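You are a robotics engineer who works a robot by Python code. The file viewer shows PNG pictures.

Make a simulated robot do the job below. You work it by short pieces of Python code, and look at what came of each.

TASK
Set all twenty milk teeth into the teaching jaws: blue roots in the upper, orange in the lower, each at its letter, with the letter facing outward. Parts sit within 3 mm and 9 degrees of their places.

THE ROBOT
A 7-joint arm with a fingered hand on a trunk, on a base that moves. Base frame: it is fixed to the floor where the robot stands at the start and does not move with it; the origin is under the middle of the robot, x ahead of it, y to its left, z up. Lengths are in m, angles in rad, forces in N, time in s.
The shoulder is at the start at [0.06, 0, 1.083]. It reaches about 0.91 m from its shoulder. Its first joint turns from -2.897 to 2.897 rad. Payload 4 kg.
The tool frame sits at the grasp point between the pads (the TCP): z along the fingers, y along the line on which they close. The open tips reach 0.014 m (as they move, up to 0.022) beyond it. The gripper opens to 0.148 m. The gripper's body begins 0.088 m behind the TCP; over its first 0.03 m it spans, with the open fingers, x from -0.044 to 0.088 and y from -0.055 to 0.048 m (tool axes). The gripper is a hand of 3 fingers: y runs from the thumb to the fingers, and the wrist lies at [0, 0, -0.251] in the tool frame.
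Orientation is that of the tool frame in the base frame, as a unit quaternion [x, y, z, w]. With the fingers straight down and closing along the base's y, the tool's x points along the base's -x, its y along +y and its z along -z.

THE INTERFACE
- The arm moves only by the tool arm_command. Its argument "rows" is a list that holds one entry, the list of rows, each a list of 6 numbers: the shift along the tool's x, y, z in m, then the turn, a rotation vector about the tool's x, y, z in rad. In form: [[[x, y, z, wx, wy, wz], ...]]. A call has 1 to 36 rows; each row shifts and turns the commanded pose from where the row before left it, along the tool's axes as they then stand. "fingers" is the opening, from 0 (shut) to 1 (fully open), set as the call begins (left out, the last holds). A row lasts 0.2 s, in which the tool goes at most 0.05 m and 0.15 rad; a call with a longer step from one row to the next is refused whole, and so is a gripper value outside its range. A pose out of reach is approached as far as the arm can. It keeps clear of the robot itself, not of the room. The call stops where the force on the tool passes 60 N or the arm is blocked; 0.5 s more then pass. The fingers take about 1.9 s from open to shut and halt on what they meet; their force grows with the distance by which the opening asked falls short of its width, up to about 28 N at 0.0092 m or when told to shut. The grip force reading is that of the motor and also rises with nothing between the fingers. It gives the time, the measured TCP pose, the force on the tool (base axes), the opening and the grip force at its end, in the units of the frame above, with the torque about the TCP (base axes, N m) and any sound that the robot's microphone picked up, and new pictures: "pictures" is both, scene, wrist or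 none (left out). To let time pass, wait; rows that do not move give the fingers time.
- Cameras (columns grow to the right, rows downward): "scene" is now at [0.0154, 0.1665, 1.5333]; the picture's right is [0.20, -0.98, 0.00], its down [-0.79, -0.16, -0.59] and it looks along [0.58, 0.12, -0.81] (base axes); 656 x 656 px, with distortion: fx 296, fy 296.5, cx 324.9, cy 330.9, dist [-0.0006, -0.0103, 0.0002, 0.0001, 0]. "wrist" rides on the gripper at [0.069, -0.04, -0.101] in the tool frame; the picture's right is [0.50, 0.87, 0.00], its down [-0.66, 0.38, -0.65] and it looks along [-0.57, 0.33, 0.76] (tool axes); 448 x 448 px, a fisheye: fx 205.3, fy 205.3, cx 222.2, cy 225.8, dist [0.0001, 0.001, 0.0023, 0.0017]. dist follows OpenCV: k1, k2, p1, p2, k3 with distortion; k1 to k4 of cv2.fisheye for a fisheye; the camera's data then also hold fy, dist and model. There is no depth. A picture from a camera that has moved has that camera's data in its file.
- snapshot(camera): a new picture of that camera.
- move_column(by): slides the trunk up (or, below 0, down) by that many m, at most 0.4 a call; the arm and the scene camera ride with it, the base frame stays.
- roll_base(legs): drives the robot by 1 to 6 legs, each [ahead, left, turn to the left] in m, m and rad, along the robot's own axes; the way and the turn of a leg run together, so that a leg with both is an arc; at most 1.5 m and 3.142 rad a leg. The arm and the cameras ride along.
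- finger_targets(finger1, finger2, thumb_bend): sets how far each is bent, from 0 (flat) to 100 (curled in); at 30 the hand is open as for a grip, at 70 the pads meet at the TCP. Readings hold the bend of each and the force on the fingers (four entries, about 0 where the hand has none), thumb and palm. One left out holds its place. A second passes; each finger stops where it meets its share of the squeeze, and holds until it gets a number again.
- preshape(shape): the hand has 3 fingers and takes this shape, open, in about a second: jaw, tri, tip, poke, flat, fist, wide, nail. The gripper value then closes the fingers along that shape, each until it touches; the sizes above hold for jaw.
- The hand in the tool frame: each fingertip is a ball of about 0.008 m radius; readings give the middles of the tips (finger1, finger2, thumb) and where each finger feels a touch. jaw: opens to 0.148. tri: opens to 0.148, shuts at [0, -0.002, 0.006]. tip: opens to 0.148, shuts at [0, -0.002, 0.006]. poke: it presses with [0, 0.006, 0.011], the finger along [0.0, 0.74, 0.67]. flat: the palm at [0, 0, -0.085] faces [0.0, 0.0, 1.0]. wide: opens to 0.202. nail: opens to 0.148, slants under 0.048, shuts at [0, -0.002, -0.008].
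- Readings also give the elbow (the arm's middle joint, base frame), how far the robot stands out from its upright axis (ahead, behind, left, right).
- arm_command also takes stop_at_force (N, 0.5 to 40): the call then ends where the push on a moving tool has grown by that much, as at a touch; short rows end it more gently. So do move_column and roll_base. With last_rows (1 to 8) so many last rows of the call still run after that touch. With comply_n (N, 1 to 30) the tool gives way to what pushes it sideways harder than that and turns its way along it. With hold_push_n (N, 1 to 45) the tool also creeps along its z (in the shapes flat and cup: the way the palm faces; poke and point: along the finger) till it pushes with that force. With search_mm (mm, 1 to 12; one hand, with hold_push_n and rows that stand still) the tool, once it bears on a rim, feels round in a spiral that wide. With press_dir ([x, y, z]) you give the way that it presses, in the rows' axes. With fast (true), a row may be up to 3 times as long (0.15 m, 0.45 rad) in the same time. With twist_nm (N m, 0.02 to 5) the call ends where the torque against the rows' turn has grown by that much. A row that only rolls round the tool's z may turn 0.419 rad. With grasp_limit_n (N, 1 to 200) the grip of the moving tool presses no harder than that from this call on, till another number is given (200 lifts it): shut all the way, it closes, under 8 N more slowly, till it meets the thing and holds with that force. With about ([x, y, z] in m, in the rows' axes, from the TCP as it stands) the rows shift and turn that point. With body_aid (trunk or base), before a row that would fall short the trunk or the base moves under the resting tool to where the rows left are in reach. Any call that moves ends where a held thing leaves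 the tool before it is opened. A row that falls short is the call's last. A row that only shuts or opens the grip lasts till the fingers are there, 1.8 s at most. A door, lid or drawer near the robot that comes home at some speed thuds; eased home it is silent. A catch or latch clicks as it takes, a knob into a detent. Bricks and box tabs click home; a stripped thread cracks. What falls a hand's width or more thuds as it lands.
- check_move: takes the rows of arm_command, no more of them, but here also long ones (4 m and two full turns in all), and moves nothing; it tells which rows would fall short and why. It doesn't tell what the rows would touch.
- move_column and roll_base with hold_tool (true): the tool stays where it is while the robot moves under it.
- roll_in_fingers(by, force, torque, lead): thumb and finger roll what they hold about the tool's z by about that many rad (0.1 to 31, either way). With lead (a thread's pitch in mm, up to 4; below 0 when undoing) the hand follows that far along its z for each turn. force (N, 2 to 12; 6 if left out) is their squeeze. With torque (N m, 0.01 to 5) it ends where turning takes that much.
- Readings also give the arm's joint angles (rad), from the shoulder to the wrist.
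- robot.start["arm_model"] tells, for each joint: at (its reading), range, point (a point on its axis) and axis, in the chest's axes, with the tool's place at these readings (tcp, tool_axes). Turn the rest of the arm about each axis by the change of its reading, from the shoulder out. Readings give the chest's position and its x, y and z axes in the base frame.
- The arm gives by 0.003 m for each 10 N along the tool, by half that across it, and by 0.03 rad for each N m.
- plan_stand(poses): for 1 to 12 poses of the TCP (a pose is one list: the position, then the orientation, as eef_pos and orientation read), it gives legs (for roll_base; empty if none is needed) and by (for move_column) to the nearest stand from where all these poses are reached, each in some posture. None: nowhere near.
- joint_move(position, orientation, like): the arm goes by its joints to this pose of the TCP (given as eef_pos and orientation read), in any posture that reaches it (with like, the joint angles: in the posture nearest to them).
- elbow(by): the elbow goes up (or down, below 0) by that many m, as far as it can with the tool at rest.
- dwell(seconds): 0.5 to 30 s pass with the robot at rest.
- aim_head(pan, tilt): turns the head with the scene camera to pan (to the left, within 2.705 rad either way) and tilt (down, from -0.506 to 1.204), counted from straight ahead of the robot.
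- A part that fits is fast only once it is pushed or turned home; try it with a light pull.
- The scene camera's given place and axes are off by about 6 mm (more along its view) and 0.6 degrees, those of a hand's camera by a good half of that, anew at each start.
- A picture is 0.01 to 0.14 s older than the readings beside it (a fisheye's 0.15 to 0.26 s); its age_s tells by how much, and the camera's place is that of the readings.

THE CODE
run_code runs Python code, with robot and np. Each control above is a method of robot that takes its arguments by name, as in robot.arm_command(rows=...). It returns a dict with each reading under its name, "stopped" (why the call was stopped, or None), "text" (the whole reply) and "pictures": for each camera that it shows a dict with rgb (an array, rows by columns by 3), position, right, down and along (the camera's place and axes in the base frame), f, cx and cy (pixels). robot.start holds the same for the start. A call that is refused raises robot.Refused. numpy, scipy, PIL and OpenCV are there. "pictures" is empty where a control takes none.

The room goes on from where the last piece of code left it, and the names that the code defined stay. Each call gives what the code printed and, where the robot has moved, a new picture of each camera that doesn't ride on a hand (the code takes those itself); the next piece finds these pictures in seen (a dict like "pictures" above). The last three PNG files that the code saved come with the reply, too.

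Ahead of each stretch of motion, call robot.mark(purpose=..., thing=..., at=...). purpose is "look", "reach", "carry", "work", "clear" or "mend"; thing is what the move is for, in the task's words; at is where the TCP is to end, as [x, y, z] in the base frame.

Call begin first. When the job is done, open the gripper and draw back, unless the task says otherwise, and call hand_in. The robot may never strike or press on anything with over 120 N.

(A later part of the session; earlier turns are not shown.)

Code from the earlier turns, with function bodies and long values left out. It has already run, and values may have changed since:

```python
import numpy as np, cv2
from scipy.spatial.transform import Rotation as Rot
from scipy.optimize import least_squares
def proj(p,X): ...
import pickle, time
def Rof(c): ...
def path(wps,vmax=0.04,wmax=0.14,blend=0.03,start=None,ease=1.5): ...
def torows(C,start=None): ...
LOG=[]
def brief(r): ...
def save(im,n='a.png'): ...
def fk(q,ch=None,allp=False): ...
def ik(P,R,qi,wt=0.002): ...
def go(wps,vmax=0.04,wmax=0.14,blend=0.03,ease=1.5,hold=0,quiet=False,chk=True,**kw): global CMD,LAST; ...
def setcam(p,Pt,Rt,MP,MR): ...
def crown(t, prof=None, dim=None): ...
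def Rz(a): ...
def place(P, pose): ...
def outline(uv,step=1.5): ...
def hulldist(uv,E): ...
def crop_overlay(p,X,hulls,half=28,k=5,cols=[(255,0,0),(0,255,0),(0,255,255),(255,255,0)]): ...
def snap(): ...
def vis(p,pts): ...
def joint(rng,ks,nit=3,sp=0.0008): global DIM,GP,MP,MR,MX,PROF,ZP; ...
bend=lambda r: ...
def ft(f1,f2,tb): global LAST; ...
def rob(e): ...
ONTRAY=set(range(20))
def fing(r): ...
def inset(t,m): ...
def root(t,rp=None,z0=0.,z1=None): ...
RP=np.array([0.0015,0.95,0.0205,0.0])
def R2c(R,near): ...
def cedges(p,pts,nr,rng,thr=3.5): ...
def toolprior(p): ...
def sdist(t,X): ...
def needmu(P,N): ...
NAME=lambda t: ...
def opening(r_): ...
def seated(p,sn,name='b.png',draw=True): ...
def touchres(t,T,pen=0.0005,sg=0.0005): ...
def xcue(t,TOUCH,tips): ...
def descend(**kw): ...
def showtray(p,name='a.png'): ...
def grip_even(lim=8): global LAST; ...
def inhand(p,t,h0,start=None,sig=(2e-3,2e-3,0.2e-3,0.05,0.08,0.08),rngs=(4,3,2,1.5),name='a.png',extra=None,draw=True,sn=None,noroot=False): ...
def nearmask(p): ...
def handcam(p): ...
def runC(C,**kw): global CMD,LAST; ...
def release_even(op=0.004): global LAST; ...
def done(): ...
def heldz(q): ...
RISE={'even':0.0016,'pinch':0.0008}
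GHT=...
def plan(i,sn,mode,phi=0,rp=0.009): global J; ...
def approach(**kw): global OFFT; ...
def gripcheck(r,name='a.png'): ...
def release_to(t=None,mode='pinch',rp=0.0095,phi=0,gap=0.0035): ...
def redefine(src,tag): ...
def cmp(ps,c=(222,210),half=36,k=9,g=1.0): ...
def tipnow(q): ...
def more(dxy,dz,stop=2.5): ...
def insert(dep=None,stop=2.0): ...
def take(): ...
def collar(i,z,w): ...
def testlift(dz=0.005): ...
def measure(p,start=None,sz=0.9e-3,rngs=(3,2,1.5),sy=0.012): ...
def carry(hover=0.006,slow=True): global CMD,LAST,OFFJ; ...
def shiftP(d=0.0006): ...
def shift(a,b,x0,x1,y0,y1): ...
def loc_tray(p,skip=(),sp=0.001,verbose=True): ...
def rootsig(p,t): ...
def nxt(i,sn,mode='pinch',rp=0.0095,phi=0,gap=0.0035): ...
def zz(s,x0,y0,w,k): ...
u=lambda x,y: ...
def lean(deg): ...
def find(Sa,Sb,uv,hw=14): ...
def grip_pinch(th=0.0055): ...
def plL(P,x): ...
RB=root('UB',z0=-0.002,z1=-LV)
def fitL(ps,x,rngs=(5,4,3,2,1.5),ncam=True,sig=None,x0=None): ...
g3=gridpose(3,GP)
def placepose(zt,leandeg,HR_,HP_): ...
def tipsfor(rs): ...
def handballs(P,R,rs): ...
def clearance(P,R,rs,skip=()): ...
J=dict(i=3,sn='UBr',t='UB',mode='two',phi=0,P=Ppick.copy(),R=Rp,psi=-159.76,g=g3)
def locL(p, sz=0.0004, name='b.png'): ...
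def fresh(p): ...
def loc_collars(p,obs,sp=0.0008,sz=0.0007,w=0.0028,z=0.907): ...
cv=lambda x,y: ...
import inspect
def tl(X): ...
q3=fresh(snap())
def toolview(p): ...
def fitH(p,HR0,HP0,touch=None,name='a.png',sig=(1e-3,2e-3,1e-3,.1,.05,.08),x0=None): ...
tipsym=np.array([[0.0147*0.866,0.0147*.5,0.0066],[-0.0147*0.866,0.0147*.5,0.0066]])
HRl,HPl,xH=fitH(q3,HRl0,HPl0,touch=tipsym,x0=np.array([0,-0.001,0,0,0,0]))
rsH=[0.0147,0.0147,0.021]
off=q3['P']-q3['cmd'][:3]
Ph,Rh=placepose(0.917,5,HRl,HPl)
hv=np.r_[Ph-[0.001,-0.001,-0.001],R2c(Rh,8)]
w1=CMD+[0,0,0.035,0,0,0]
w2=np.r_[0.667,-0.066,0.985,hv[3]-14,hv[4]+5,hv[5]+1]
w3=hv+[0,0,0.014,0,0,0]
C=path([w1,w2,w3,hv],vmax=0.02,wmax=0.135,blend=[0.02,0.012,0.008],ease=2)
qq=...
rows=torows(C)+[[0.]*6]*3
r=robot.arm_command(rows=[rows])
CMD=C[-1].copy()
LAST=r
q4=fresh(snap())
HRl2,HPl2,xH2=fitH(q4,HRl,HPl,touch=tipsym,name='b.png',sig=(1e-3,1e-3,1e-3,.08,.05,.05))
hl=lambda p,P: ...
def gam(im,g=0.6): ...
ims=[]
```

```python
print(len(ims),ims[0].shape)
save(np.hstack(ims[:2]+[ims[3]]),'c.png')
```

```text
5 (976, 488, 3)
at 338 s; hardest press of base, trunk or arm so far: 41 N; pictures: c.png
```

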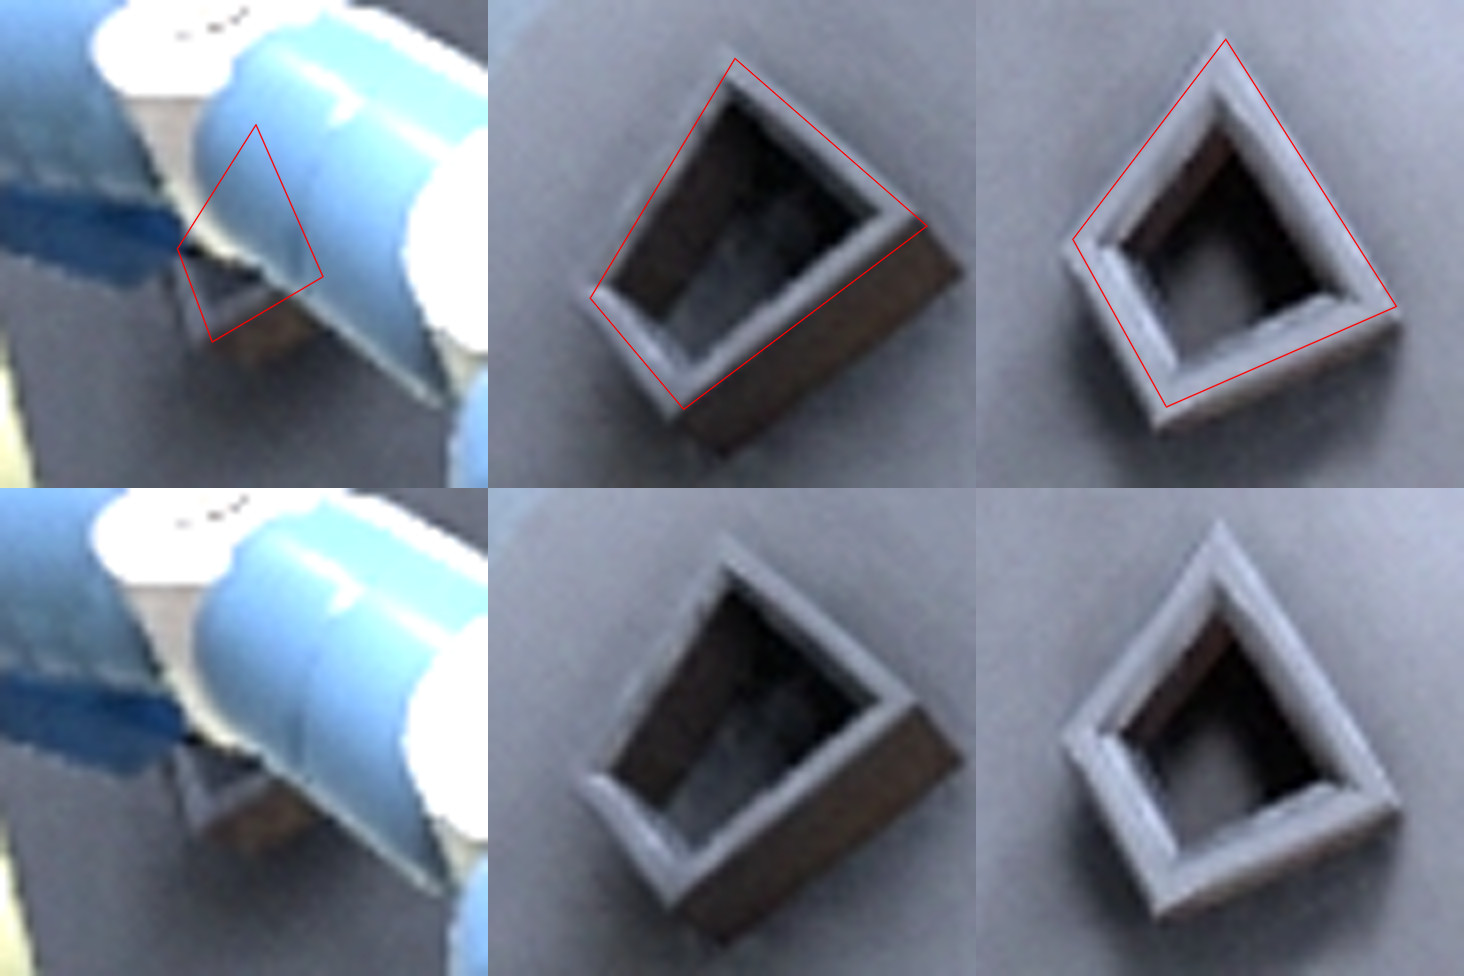

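```python
def px(o,u,v,k=8): return (o[0]+(u+.5)/k-.5,o[1]+(v+.5)/k-.5)
obs=[(3,px((240,191),203,345)),(3,px((240,191),203,345))]+[(7,px((305,121),*u_)) for u_ in((235,47),(429,212),(187,417),(87,294))]+[(6,px((380,217),*u_)) for u_ in((244,32),(421,312),(182,417),(86,250))]
fresh(q4);loc_collars(q4,obs,sp=0.001,sz=0.001,w=0.003)
print(q4['P'],np.degrees(Rot.from_matrix(q4['R']@Rof(q4['cmd']).T).as_rotvec()))
for nm,(A,B) in dict(first=(HRl,HPl),second=(HRl2,HPl2)).items():
    X=(np.array([[0,0,-0.0205],[0,0,0]])@A.T+B)@q4['R'].T+q4['P'];Rt=q4['R']@A
    print(nm,((X-np.r_[g3[:2],0.907])*1e3).round(1).tolist(),'yaw err',np.degrees(np.arctan2(Rt[1,0],Rt[0,0]))%360-np.degrees(g3[3]))
print(inset('UB',RP[0]),RP)
hl=lambda p,P:(P@HRl.T+HPl)@p['R'].T+p['P']
qq_=dict(q4);qq_['rgb']=np.clip(q4['rgb'].astype(float)*2.5,0,255).astype(np.uint8)
X=np.r_[g3[:2],0.915]
save(np.hstack([crop_overlay(qq_,X,[collar(3,0.907,0.003),hl(q4,RB),collar(3,0.899,0.003)],36,9),crop_overlay(qq_,X,[],36,9)]),'a.png')
```

```text
collars d [-0.3 -0.2 -1.1] [ 0.02 -0.1   0.01] res [-0.3  0.  -0.3  0.   0.2  0.4  0.6  1.2 -0.3 -0.9  0.3  0.2  0.   0.2  0.1  0.  -0.  -0.1 -0.1 -1. ] P-cmd [ 1.7  0.  -3.3]
[ 0.6715 -0.078   0.9468] [ 0.0047 -0.6203 -0.0641]
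first [[1.1, 1.0, 7.7], [1.0, -0.8, 28.1]] yaw err -0.06392180202828968
second [[0.6, 0.3, 7.5], [0.9, -1.2, 28.0]] yaw err -0.6984726724391521
(np.float64(0.011169980989390352), np.float64(0.006915112401118547), np.float64(0.008556959518771785)) [0.0013 0.9508 0.0205 0.0001]
at 338 s; hardest press of base, trunk or arm so far: 41 N; pictures: a.png
```

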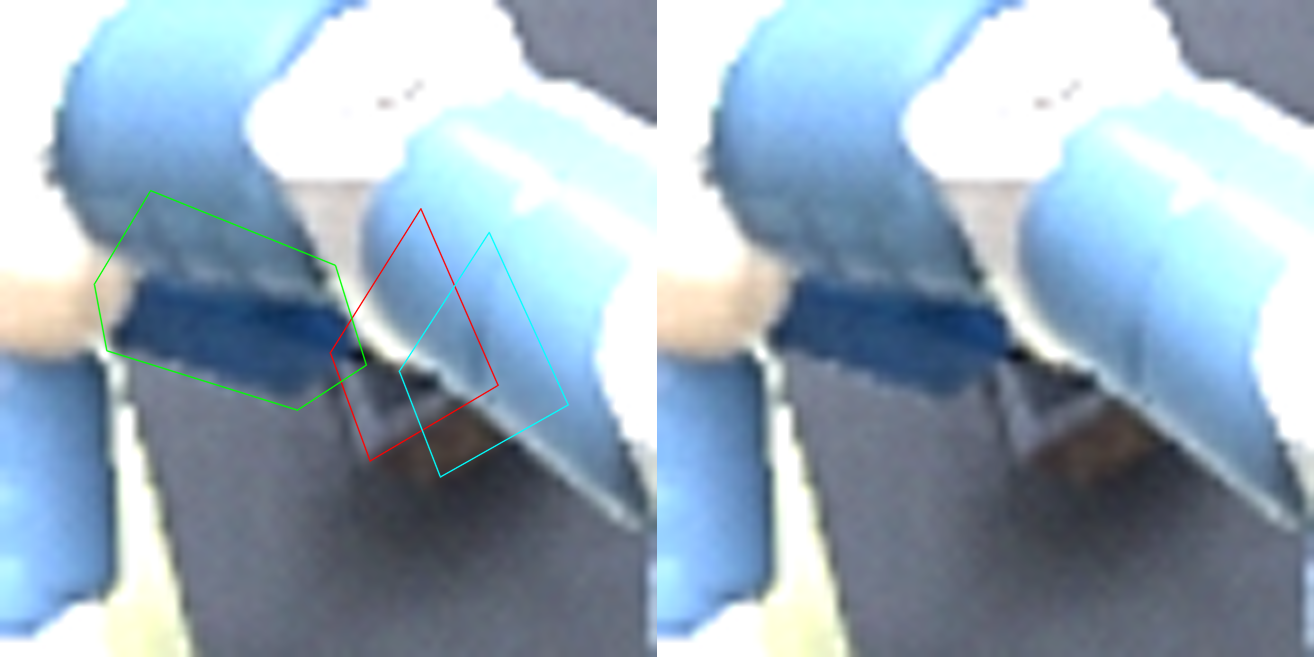

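```python
J['over']=q4
a=CMD+[-0.0006,-0.0003,0,0,0,0]
C=np.array([a+[0,0,-z,0,0,0] for z in (0.003,0.0058,0.0074,0.0088,0.0102,0.0116,0.0130,0.0130,0.0130,0.0130)])
robot.mark(purpose='mend',thing=NAME('UB'),at=(q4['P']+[-0.0006,-0.0003,-0.013]).tolist())
r=runC(C,stop_at_force=2.0);fing(r);time.sleep(0.3)
q5=fresh(snap());J['in3']=q5;setcam(q5,q5['P']+q4['P']-(toolprior(q4)[0]+[0,0,0.0003]),q5['R'],MP,MR);print((q5['P']-q5['cmd'][:3])*1e3)
HRl3,HPl3,xH3=fitH(q5,HRl2,HPl2,touch=tipsym,name='b.png',sig=(1e-3,1e-3,1e-3,.08,.05,.05))
hl=lambda p,P:(P@HRl3.T+HPl3)@p['R'].T+p['P']
print(((hl(q5,np.array([[0,0,-0.0205],[0,0,0]]))-np.r_[g3[:2],0.907])*1e3).round(1))
qq_=dict(q5);qq_['rgb']=np.clip(q5['rgb'].astype(float)*2.2,0,255).astype(np.uint8)
X=np.r_[g3[:2],0.912]
save(np.hstack([crop_overlay(qq_,X,[collar(3,0.907,0.003),hl(q5,RB),collar(3,0.899,0.003)],36,9),crop_overlay(qq_,X,[],36,9)]),'a.png')
```

```text
t 340.1 cmd [ 0.6692 -0.0783  0.9371  7.0877] err mm [ 1.2 -1.3 -3. ] deg [-0.  -0.5 -0.1] F [-0.7, -0.3, -0.9] w 0.0159 gf 4.0 j7 -0.766 stop None
  r [14.3 14.4 21.7] z [6.  7.5 7.2] ff [3.7, 3.5, 0.0, 0.0, 0.0, 0.1] touch [[0.0064, 0.0062, 0.0062], [-0.0072, 0.0071, 0.0069], None]
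[ 1.1517 -0.746  -3.2572]
fitH [-0.  -0.   0.1] [-0.2 -0.2 -0.4] 64 0 rms 0.26 None
[[-0.8 -0.8 -5.4]
 [-0.3 -2.3 15.1]]
at 340 s; hardest press of base, trunk or arm so far: 41 N; pictures: scene, b.png, a.png
```

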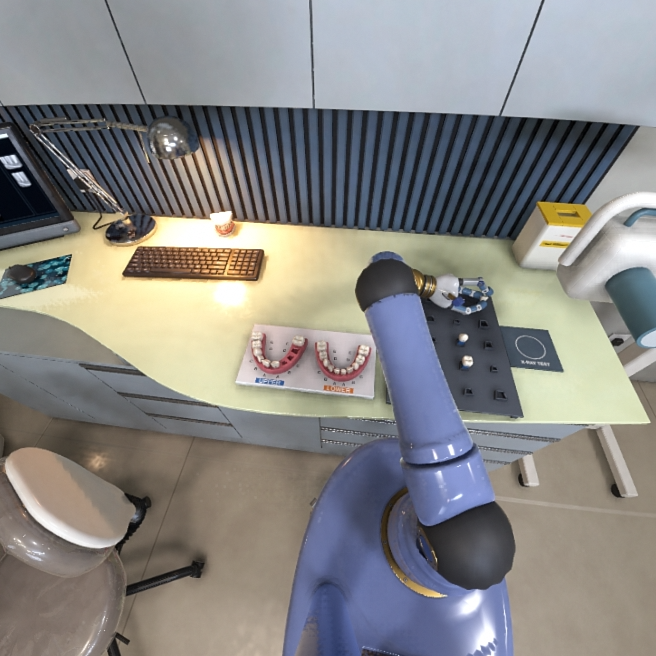

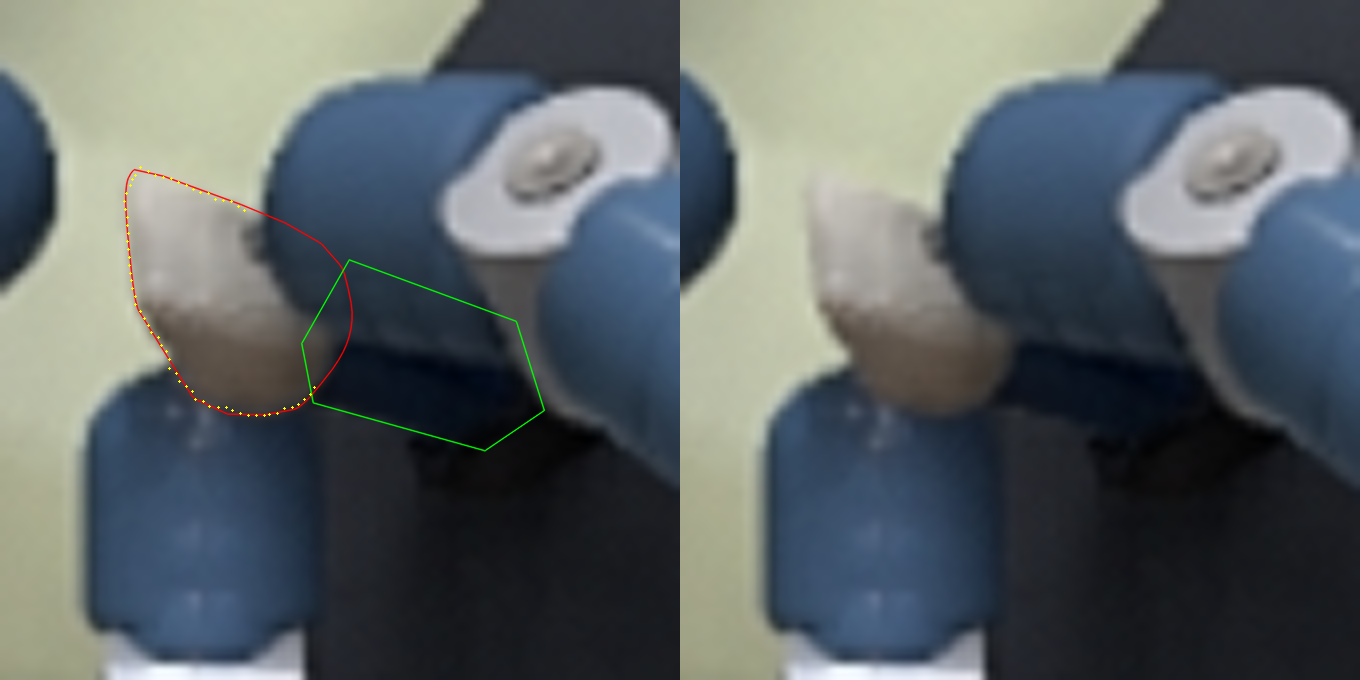

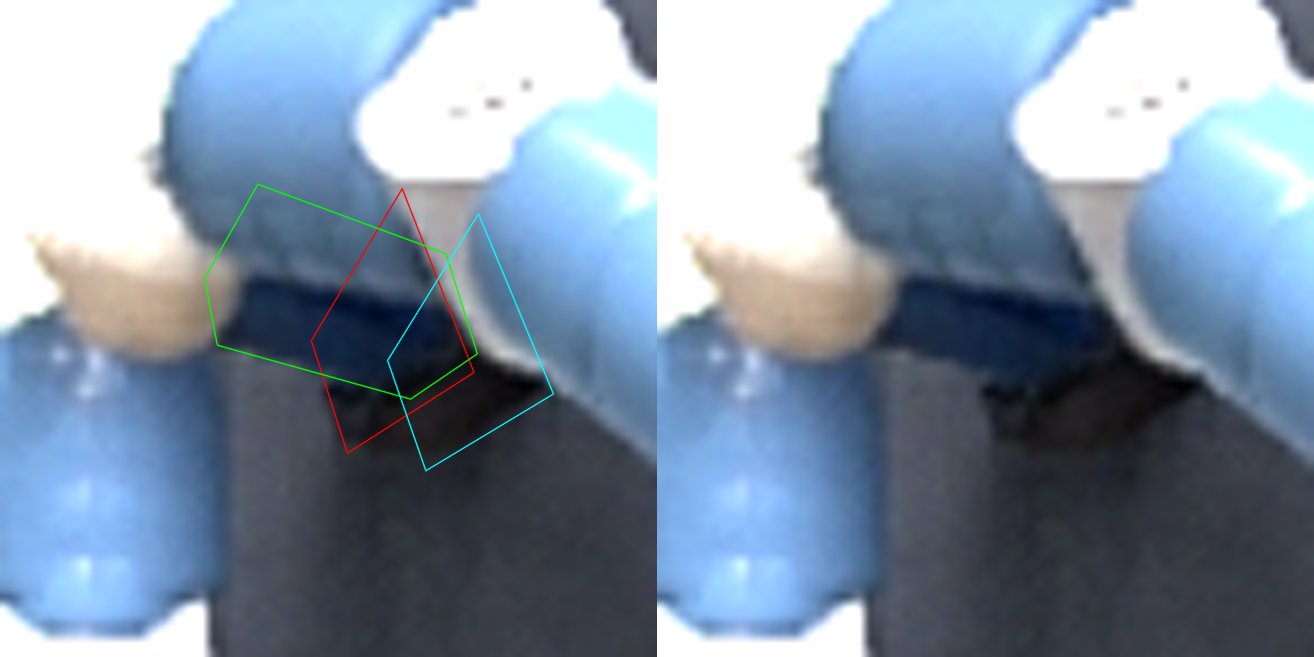

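```python
robot.mark(purpose='mend',thing=NAME('UB'),at=q5['P'].tolist())
r=robot.finger_targets(finger1=float(bend(0.0205)),finger2=float(bend(0.0205)));LAST=r;fing(r);print(r['contact_force'],r['stopped'])
time.sleep(0.4);q6=snap();setcam(q6,q5['P'],q5['R'],MP,MR);J['stood']=q6
X=np.r_[g3[:2],0.92]
save(np.hstack([crop_overlay(q6,X,[place(crown('UB'),g3),place(root('UB'),g3)],42,8),crop_overlay(q6,X,[],42,8)]),'a.png')
def yoked(qj):
    pts=fk(np.array(qj),allp=True)[2];a,b=pts[3],pts[5];Y=np.array([[0.58,-0.133,z] for z in np.linspace(1.15,1.27,7)]+[[x,-0.14,z] for x in (0.53,0.56,0.6,0.63) for z in (1.15,1.2,1.27)])
    S=np.array([a+(b-a)*s for s in np.linspace(0,1,40)]);D=np.linalg.norm(S[:,None]-Y[None],axis=2);return round(D[:,:7].min()*1e3),round(D[:,7:].min()*1e3),a.round(3),b.round(3)
for c,r_ in LOG:
    if c[1]<-0.06 and c[0]>0.55: print(r_['time'],c.round(3),yoked(r_['joint angles']),r_['contact_force'],'leant' in r_['text'])
```

```text
r [20.8 20.7 21.7] z [6.3 6.2 7.2] ff [0.1, 0.1, 0.0, 0.0, 0.0, 0.0] touch None
[0.1, -0.3, 0.5] None
139.0 [  0.679  -0.084   0.964 -85.824   0.      0.   ] (80, 73, array([0.376, 0.021, 1.274]), array([ 0.679, -0.083,  1.217])) [0.5, -1.1, -1.1] False
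140.2 [  0.679  -0.084   0.93  -85.802   0.117   0.207] (81, 71, array([0.382, 0.021, 1.265]), array([ 0.679, -0.082,  1.181])) [-0.8, 1.1, -0.3] False
308.6 [  0.616  -0.087   0.963 -85.824  -9.973  -0.728] (95, 97, array([0.327, 0.048, 1.333]), array([ 0.612, -0.044,  1.206])) [-0.4, -0.2, -0.5] False
309.7 [  0.617  -0.086   0.937 -85.196  -9.79   -0.186] (96, 99, array([0.338, 0.05 , 1.323]), array([ 0.616, -0.044,  1.181])) [0.4, 0.2, -1.0] False
312.1 [  0.617  -0.086   0.943 -85.196  -9.79   -0.186] (96, 98, array([0.336, 0.05 , 1.325]), array([ 0.615, -0.044,  1.186])) [1.1, 0.5, 0.5] False
340.1 [  0.669  -0.078   0.937   7.088 -75.892 -11.712] (322, 325, array([0.386, 0.198, 1.2  ]), array([0.634, 0.163, 0.991])) [-0.7, -0.3, -0.9] False
at 341 s; hardest press of base, trunk or arm so far: 41 N; pictures: scene, a.png
```

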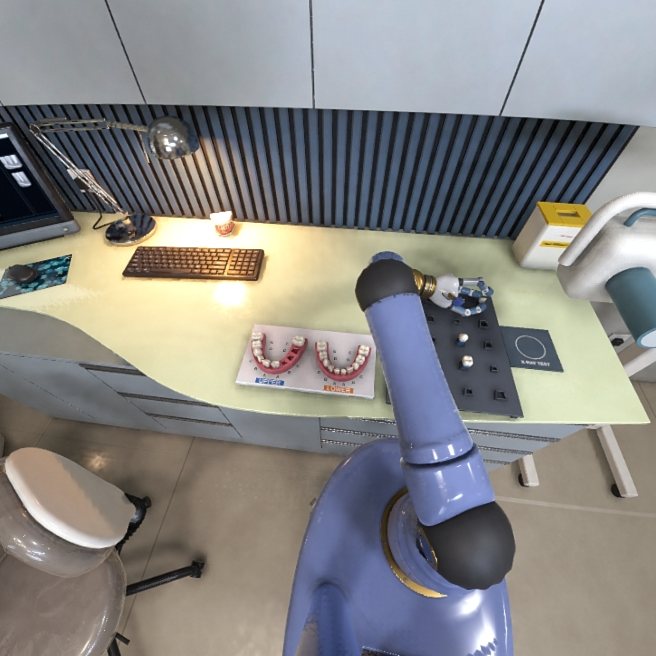

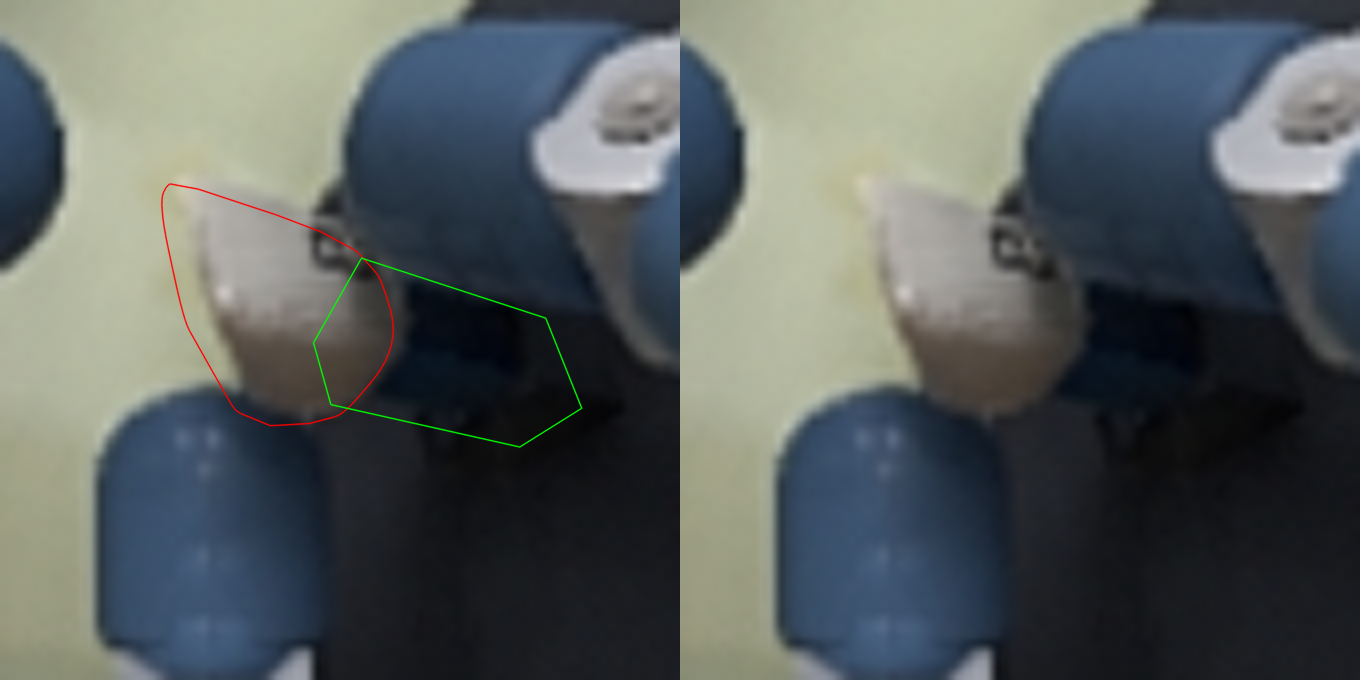

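```python
src=inspect.getsource(loc_tray)
src=src.replace("Pt=Pt.copy();Pt[2]=0.5*(Pt[2]+0.0003+zt)","Pt=Pt.copy();Pt[2]+=0.0003").replace("[sp,sp,0.0005,","[sp,sp,0.0008,")
redefine(src,'lt2')
ONTRAY.add(3);print(ONTRAY,GHT,RISE)
plan(3,'UBr','pinch',rp=0.0095)
OFFT=np.array([0.0015,-0.0005,-0.002])
P=J['P'];hv=np.r_[P[:2]-OFFT[:2],0.962-OFFT[2],J['psi'],0,0];print(hv)
w1=CMD+[0,0.003,0.032,0,0,0];w2=hv+[0,0.002,0.018,8,-6,-1]
C=path([w1,w2,hv],vmax=0.025,wmax=0.14,blend=[0.012,0.008],ease=1.5);print(len(C))
qq=np.array(LAST['joint angles'])
for c in C:
    R_=Rof(c);qq,e=ik(c[:3],R_,qq);X,rr=handballs(c[:3],R_,[0.0207,0.0207,0.0217]);L=(X-g3[:3])@Rz(g3[3]);near=np.linalg.norm(L,axis=1)<0.06
    d=min([sdist('UB',l)-r_ for l,r_ in zip(L[near],rr[near])]) if near.any() else 1
    print(c[:3].round(3),c[3:].round(0),round(e,4),yoked(qq)[:2],clearance(c[:3],R_,[0.0207,0.0207,0.0217])['collars'][0],round(d*1e3,1))
rows=torows(C)+[[0.]*6]*1;print(robot.check_move(rows=[rows])['text'])
```

```text
{10, 14, 3} {'UA': 0.0062, 'UB': 0.0038, 'LA': 0.0052, 'LB': 0.0048, 'UC': 0.0056, 'LC': 0.0058, 'UD': 0.0075, 'UE': 0.008, 'LD': 0.0075, 'LE': 0.008} {'even': 0.002, 'pinch': -0.0002}
UBr from 3 pinch c [-8.  0.] rs [22.2  9.5  9.5] psi -85.8 neighbours ['UAr'] depth 4.5
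[  0.6783  -0.0839   0.964  -85.8236   0.       0.    ]
18
[ 0.669 -0.077  0.947] [  7. -76. -12.] 0.0 (319, 323) 11.9 4.8
[ 0.669 -0.076  0.962] [  5. -74. -11.] 0.0 (313, 319) 26.5 9.8
[ 0.67  -0.076  0.966] [ -1. -69. -11.] 0.0 (301, 308) 32.1 10.5
[ 0.671 -0.077  0.969] [ -7. -64. -10.] 0.0 (289, 296) 37.0 10.3
[ 0.671 -0.077  0.971] [-13. -60.  -9.] 0.0 (277, 283) 38.2 10.1
[ 0.672 -0.077  0.972] [-19. -55.  -8.] 0.0 (264, 269) 39.1 10.3
[ 0.673 -0.078  0.974] [-25. -50.  -8.] 0.0 (251, 254) 40.0 11.0
[ 0.673 -0.078  0.975] [-31. -45.  -7.] 0.0 (236, 239) 41.3 12.3
[ 0.674 -0.079  0.976] [-37. -40.  -6.] 0.0 (221, 223) 42.9 14.2
[ 0.674 -0.079  0.977] [-43. -35.  -5.] 0.0 (205, 206) 44.7 16.5
[ 0.675 -0.08   0.977] [-49. -30.  -5.] 0.0 (188, 188) 46.7 19.0
[ 0.676 -0.08   0.978] [-55. -25.  -4.] 0.0 (170, 169) 48.8 21.7
[ 0.676 -0.081  0.978] [-61. -20.  -3.] 0.0 (152, 150) 50.8 24.4
[ 0.677 -0.081  0.979] [-66. -15.  -2.] 0.0 (134, 132) 52.7 26.9
[ 0.678 -0.082  0.978] [-72. -10.  -2.] 0.0 (116, 114) 54.1 28.2
[ 0.678 -0.082  0.977] [-78.  -6.  -1.] 0.0 (97, 96) 54.3 26.1
[ 0.678 -0.083  0.97 ] [-83.  -2.  -0.] 0.0 (83, 79) 48.1 19.3
[ 0.678 -0.084  0.964] [-86.   0.   0.] 0.0 (75, 71) 42.6 14.2
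every row is in reach
fingertips at the last pose, as now bent (base frame): [[0.689, -0.066, 0.957], [0.691, -0.102, 0.957], [0.658, -0.087, 0.956]]
at 341 s; hardest press of base, trunk or arm so far: 41 N; pictures: scene
```

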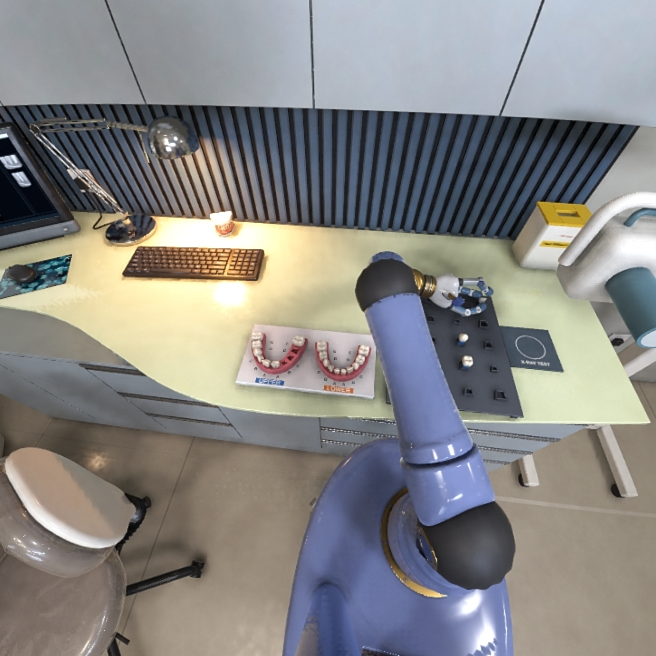

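```python
for rp_ in (0.0085,0.009,0.0095,0.01): plan(3,'UBr','pinch',rp=rp_)
plan(3,'UBr','pinch',rp=0.009)
P=J['P'];hv=np.r_[P[:2]-OFFT[:2],0.962-OFFT[2],J['psi'],-2.0,0]
w1=CMD+[0,0.003,0.032,0,0,0];w2=hv+[0,0.002,0.018,8,-6,-1]
robot.mark(purpose='mend',thing=NAME('UB'),at=P.tolist())
r=go([w1,w2,hv],vmax=0.025,wmax=0.14,blend=[0.012,0.008],ease=1.5,hold=1);print(yoked(r['joint angles']),'leant' in r['text'])
rs=np.array(J['rs'])+0.0035;r=ft(bend(rs[1]),bend(rs[2]),bend(rs[0]))
time.sleep(0.2);p=snap();loc_tray(p,sp=0.0007);J['hover']=p;OFFT=p['P']-p['cmd'][:3];showtray(p,'b.png')
```

```text
UBr from 3 pinch c [-8.9  0. ] rs [23.1  8.5  8.5] psi -85.8 neighbours ['UAr'] depth 5.5
UBr from 3 pinch c [-8.5  0. ] rs [22.7  9.   9. ] psi -85.8 neighbours ['UAr'] depth 5.0
UBr from 3 pinch c [-8.  0.] rs [22.2  9.5  9.5] psi -85.8 neighbours ['UAr'] depth 4.5
UBr from 3 pinch c [-7.5  0. ] rs [21.7 10.  10. ] psi -85.8 neighbours ['UAr'] depth 4.0
UBr from 3 pinch c [-8.5  0. ] rs [22.7  9.   9. ] psi -85.8 neighbours ['UAr'] depth 5.0
t 345.1 cmd [  0.6787  -0.0838   0.964  -85.8236] err mm [ 1.5  0.3 -1.9] deg [-0.1 -0.4 -0.2] F [1.8, 0.0, 0.0] w 0.0216 gf 0.0 j7 -0.351 stop None
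(84, 79, array([0.373, 0.014, 1.277]), array([ 0.679, -0.074,  1.212])) False
t 346.0 r [14.2 13.9 26.9] z [5.2 6.4 6.1] ff [0.0, 0.0, 0.0, 0.0, 0.1, 0.0] gf 0.1 F [-0.1, -0.1, 0.5] None
loc_tray n 1 rms px 0.33 d [ 0.9 -1.1  1. ] [-0.02 -0.    0.02] edge 0.08 P-cmd [ 2.2 -1.2 -0.4] -0.26
at 346 s; hardest press of base, trunk or arm so far: 41 N; pictures: scene, b.png
```

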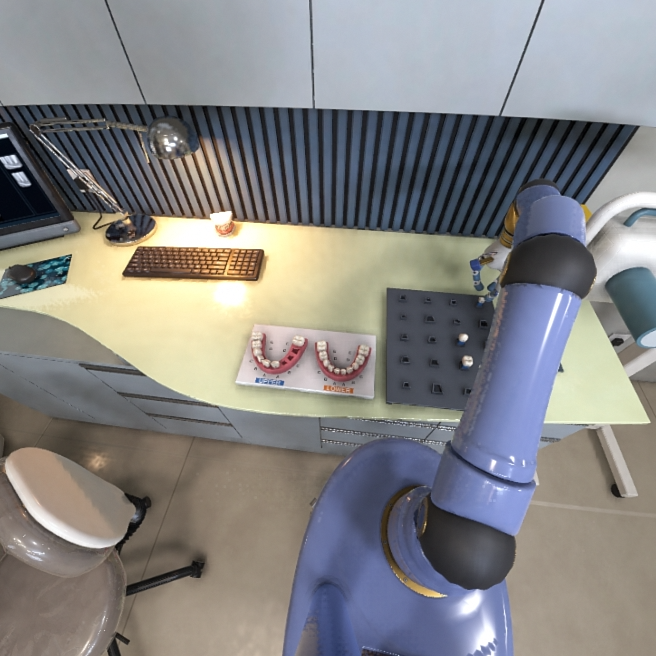

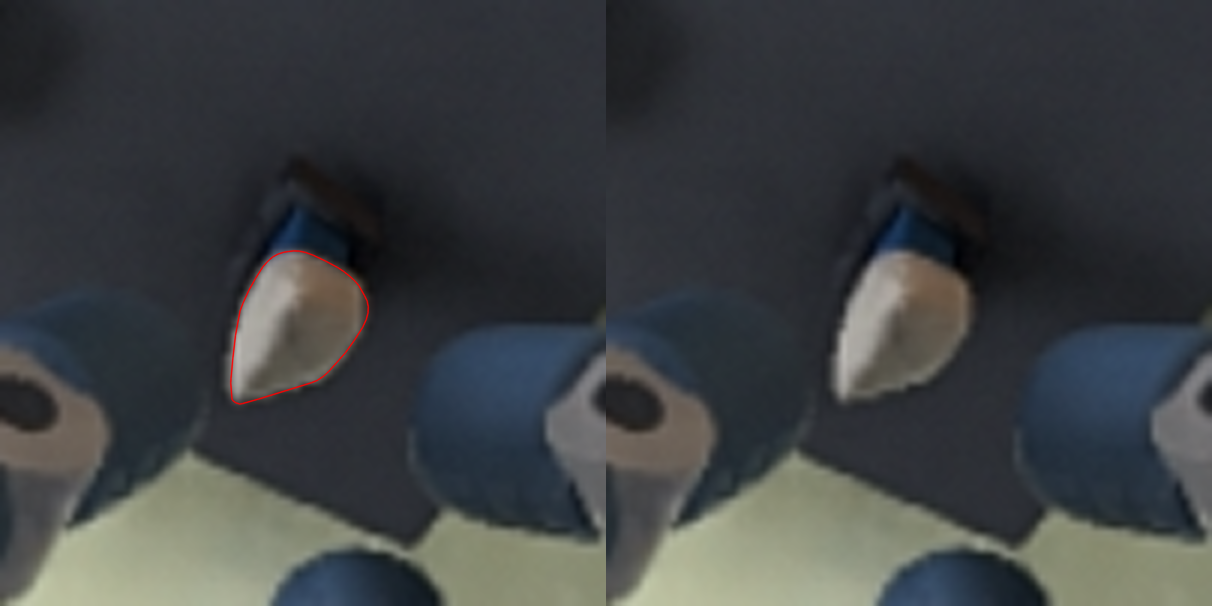

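```python
def collarpics(p,ids,name='c.png',gain=2.4,half=24,k=9):
    ims=[];qq_=dict(p);qq_['rgb']=np.clip(p['rgb'].astype(float)*gain,0,255).astype(np.uint8)
    for i in ids:
        Cc=collar(i,0.907,0.003);uv=proj(p,Cc);c=uv.mean(0)
        if np.hypot(*(c-224))<205:
            print(i,uv.round(1).tolist(),'origin',np.round(proj(p,Cc.mean(0))[0]).astype(int)-half)
            ims.append(np.vstack([crop_overlay(qq_,Cc.mean(0),[Cc],half,k),crop_overlay(qq_,Cc.mean(0),[],half,k)]))
    save(np.hstack(ims[:3]),name)
collarpics(p,(2,7,6,1));save(cv2.resize(p['rgb'],None,fx=2,fy=2,interpolation=cv2.INTER_CUBIC),'a.png')
```

```text
2 [[259.9, 76.8], [245.9, 97.3], [267.6, 105.7], [276.5, 93.2]] origin [239  69]
7 [[129.6, 112.7], [120.6, 140.7], [147.5, 145.9], [154.0, 129.6]] origin [114 108]
6 [[172.1, 33.3], [160.1, 55.9], [180.8, 59.1], [188.7, 45.0]] origin [151  24]
at 346 s; hardest press of base, trunk or arm so far: 41 N; pictures: c.png, a.png
```

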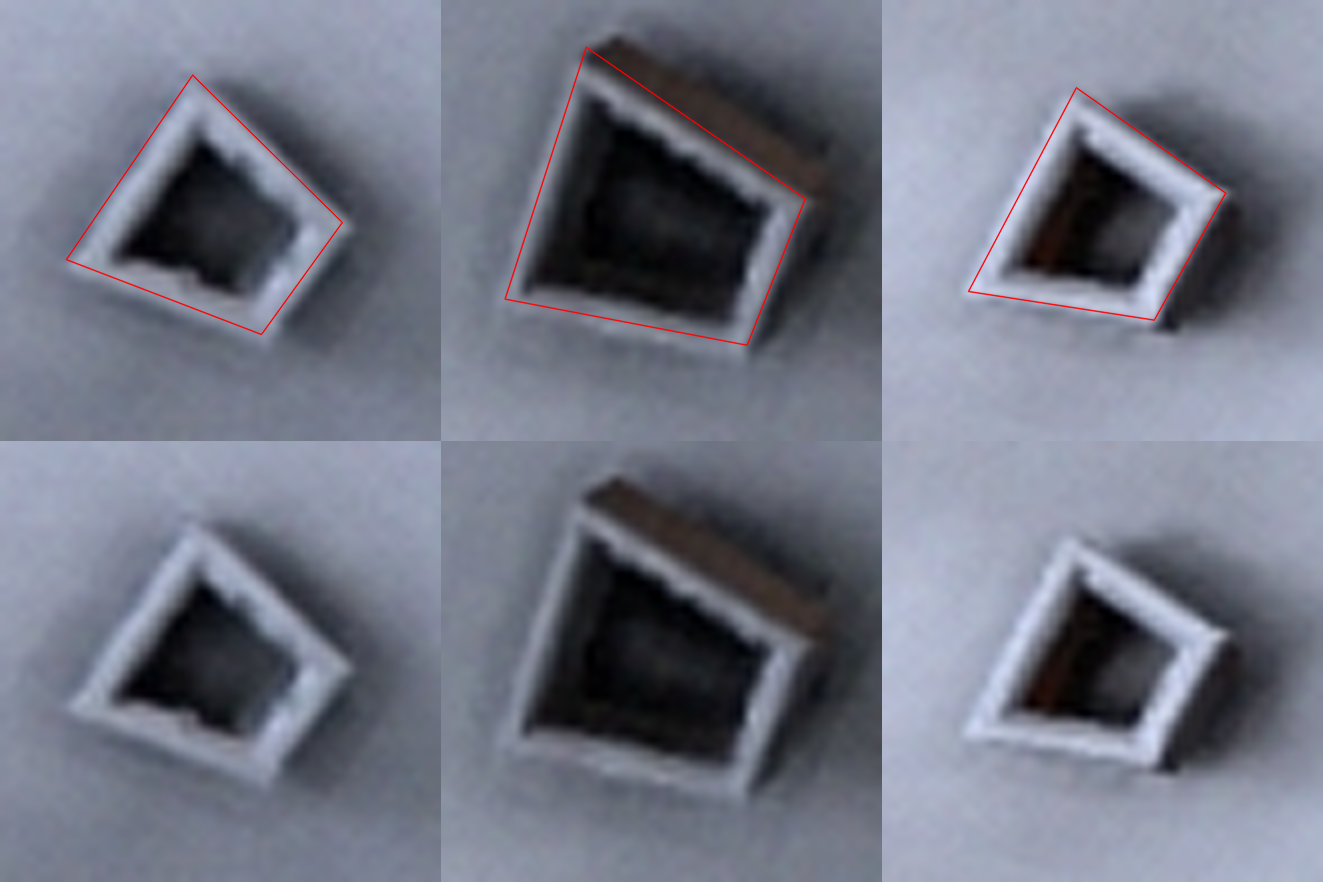

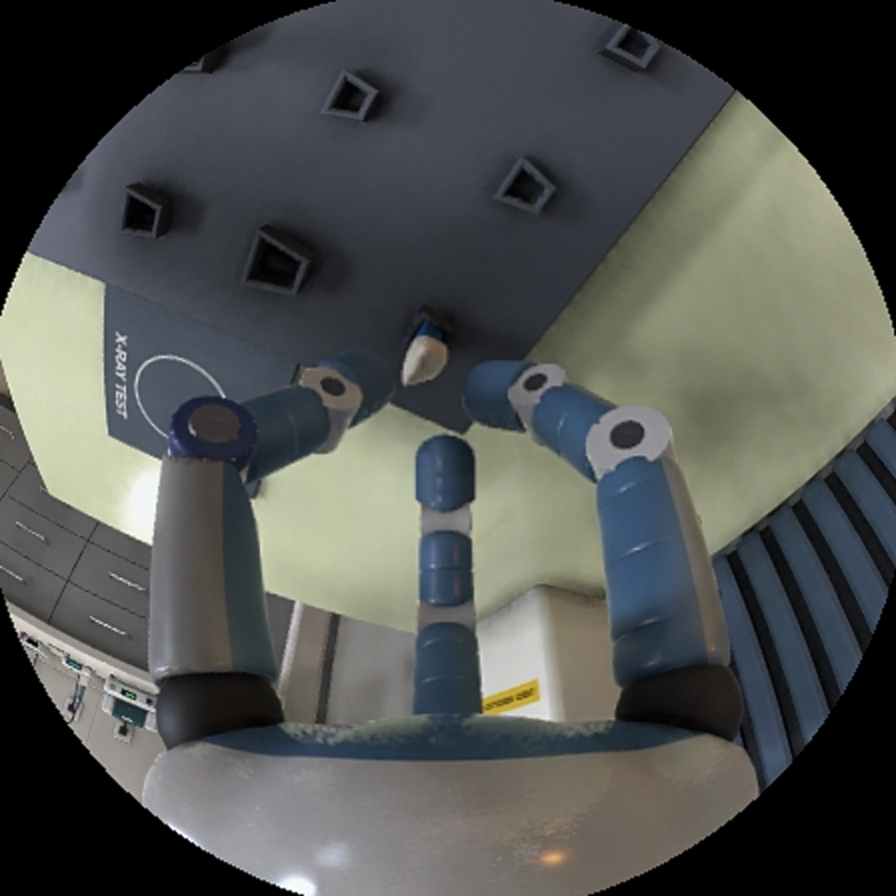

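```python
obs=[(2,px((239,69),*u_,k=9)) for u_ in((195,81),(352,229),(268,346),(68,269))]+[(7,px((114,108),*u_,k=9)) for u_ in((139,62),(369,201),(304,359),(62,304))]+[(6,px((151,24),*u_,k=9)) for u_ in((190,97),(347,195),(273,326),(83,294))]
fresh(p);print((p['P']-p['cmd'][:3])*1e3);loc_collars(p,obs,sp=0.001,sz=0.0008,w=0.003)
showtray(p,'b.png')
```

```text
[ 1.3433 -0.1811 -1.4944]
collars d [ 0.3 -0.7 -0.1] [-0.03 -0.01  0.  ] res [ 0.3  0.1 -0.5  0.2 -0.2 -0.3  0.2 -0.1  0.4 -0.7 -0.6  0.9  0.1 -0.4  0.   0.6  0.4 -0.6 -0.3  0.3 -0.1 -0.   0.2  0.3] P-cmd [ 1.7 -0.9 -1.6]
at 346 s; hardest press of base, trunk or arm so far: 41 N; pictures: b.png
```

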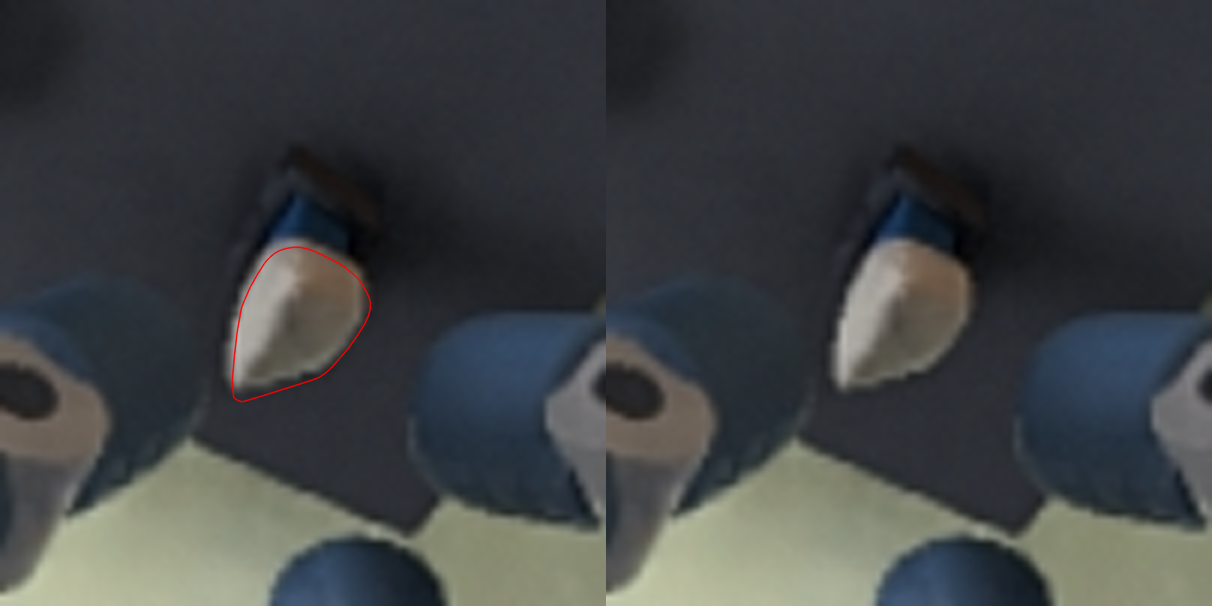

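```python
collarpics(q6,(7,6,3),half=26)
```

```text
7 [[347.6, 139.6], [322.0, 118.6], [302.6, 151.5], [314.6, 166.0]] origin [295 117]
6 [[429.8, 256.7], [404.4, 217.3], [382.0, 246.7], [395.5, 271.4]] origin [377 222]
3 [[264.2, 223.9], [256.2, 203.5], [246.1, 220.3], [250.1, 232.9]] origin [228 194]
at 346 s; hardest press of base, trunk or arm so far: 41 N; pictures: c.png
```

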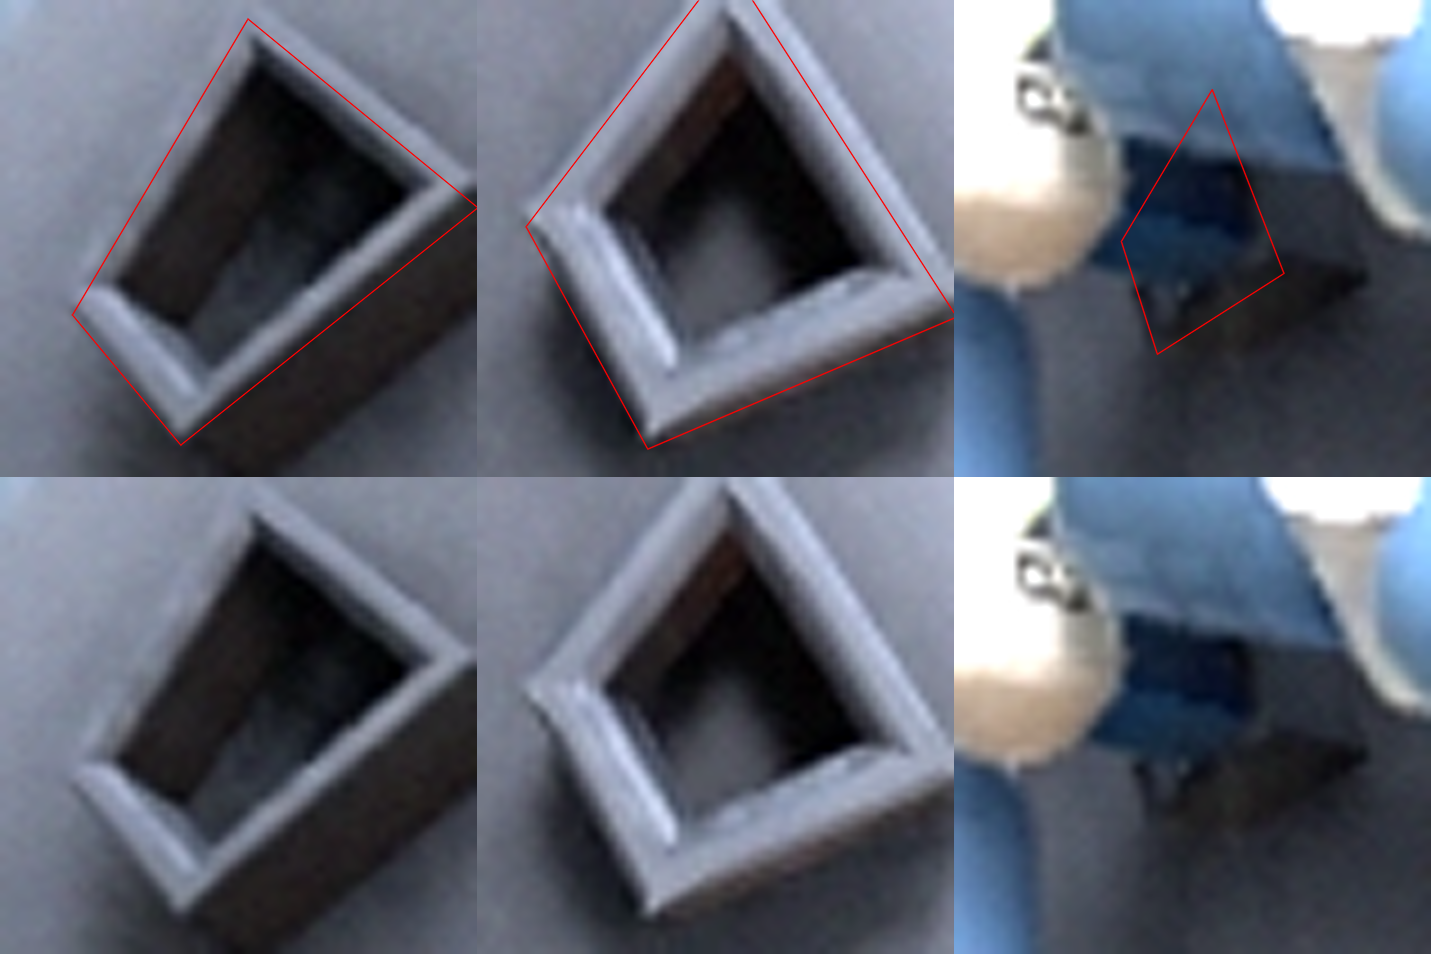

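```python
obs=[(7,px((295,117),*u_,k=9)) for u_ in((250,2),(472,180),(183,437),(70,297))]+[(6,px((377,222),*u_,k=9)) for u_ in((50,208),(173,432))]+[(3,px((228,194),200,340,k=9))]
loc_collars(q6,obs,sp=0.0012,sz=0.001,w=0.003)
def fit2(ps,x0,t,sig=(1.5e-3,1.5e-3,1.5e-3,.06,.03,.03)):
    x=x0.copy();C0=crown(t)
    for rg in (3,2,1.5,1.5):
        ED=[]
        for q_ in ps:
            pts,nr=outline(proj(q_,place(C0,x)),1.0);E1,ok=cedges(q_,pts,nr,rg);ED.append(E1[ok&vis(q_,pts)])
        x=least_squares(lambda x:np.concatenate([(x-x0)/np.array(sig)]+[rob(hulldist(proj(q_,place(C0,x)),E1)/0.7)*0.6 for q_,E1 in zip(ps,ED)]),x,x_scale=1e-3,max_nfev=15).x
    print('fit2',((x-x0)[:3]*1e3).round(1),np.degrees(x-x0)[3:].round(1),[len(e) for e in ED]);return x
q6.pop('fm',None)
gx=fit2([p,q6],g3,'UB');gx1=fit2([p],g3,'UB',sig=(1.5e-3,1.5e-3,0.1e-3,.06,.01,.01))
save(np.hstack([crop_overlay(q_,gx[:3],[place(crown('UB'),gx),place(root('UB'),gx)],36,9) for q_ in(p,q6)]),'a.png')
```

```text
collars d [ 0.7  0.6 -0.5] [-0.01 -0.04  0.07] res [-0.5  0.1  0.4  1.1 -0.5 -1.   0.   0.3  0.2 -0.   0.2 -0.1  0.1  0.2] P-cmd [ 1.8 -0.2 -3.8]
fit2 [-0.3  0.1 -1.6] [ 0.4 -0.  -1.5] [76, 66]
fit2 [-0.9  1.  -0. ] [ 0.  -0.  -0.1] [76]
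at 346 s; hardest press of base, trunk or arm so far: 41 N; pictures: a.png
```

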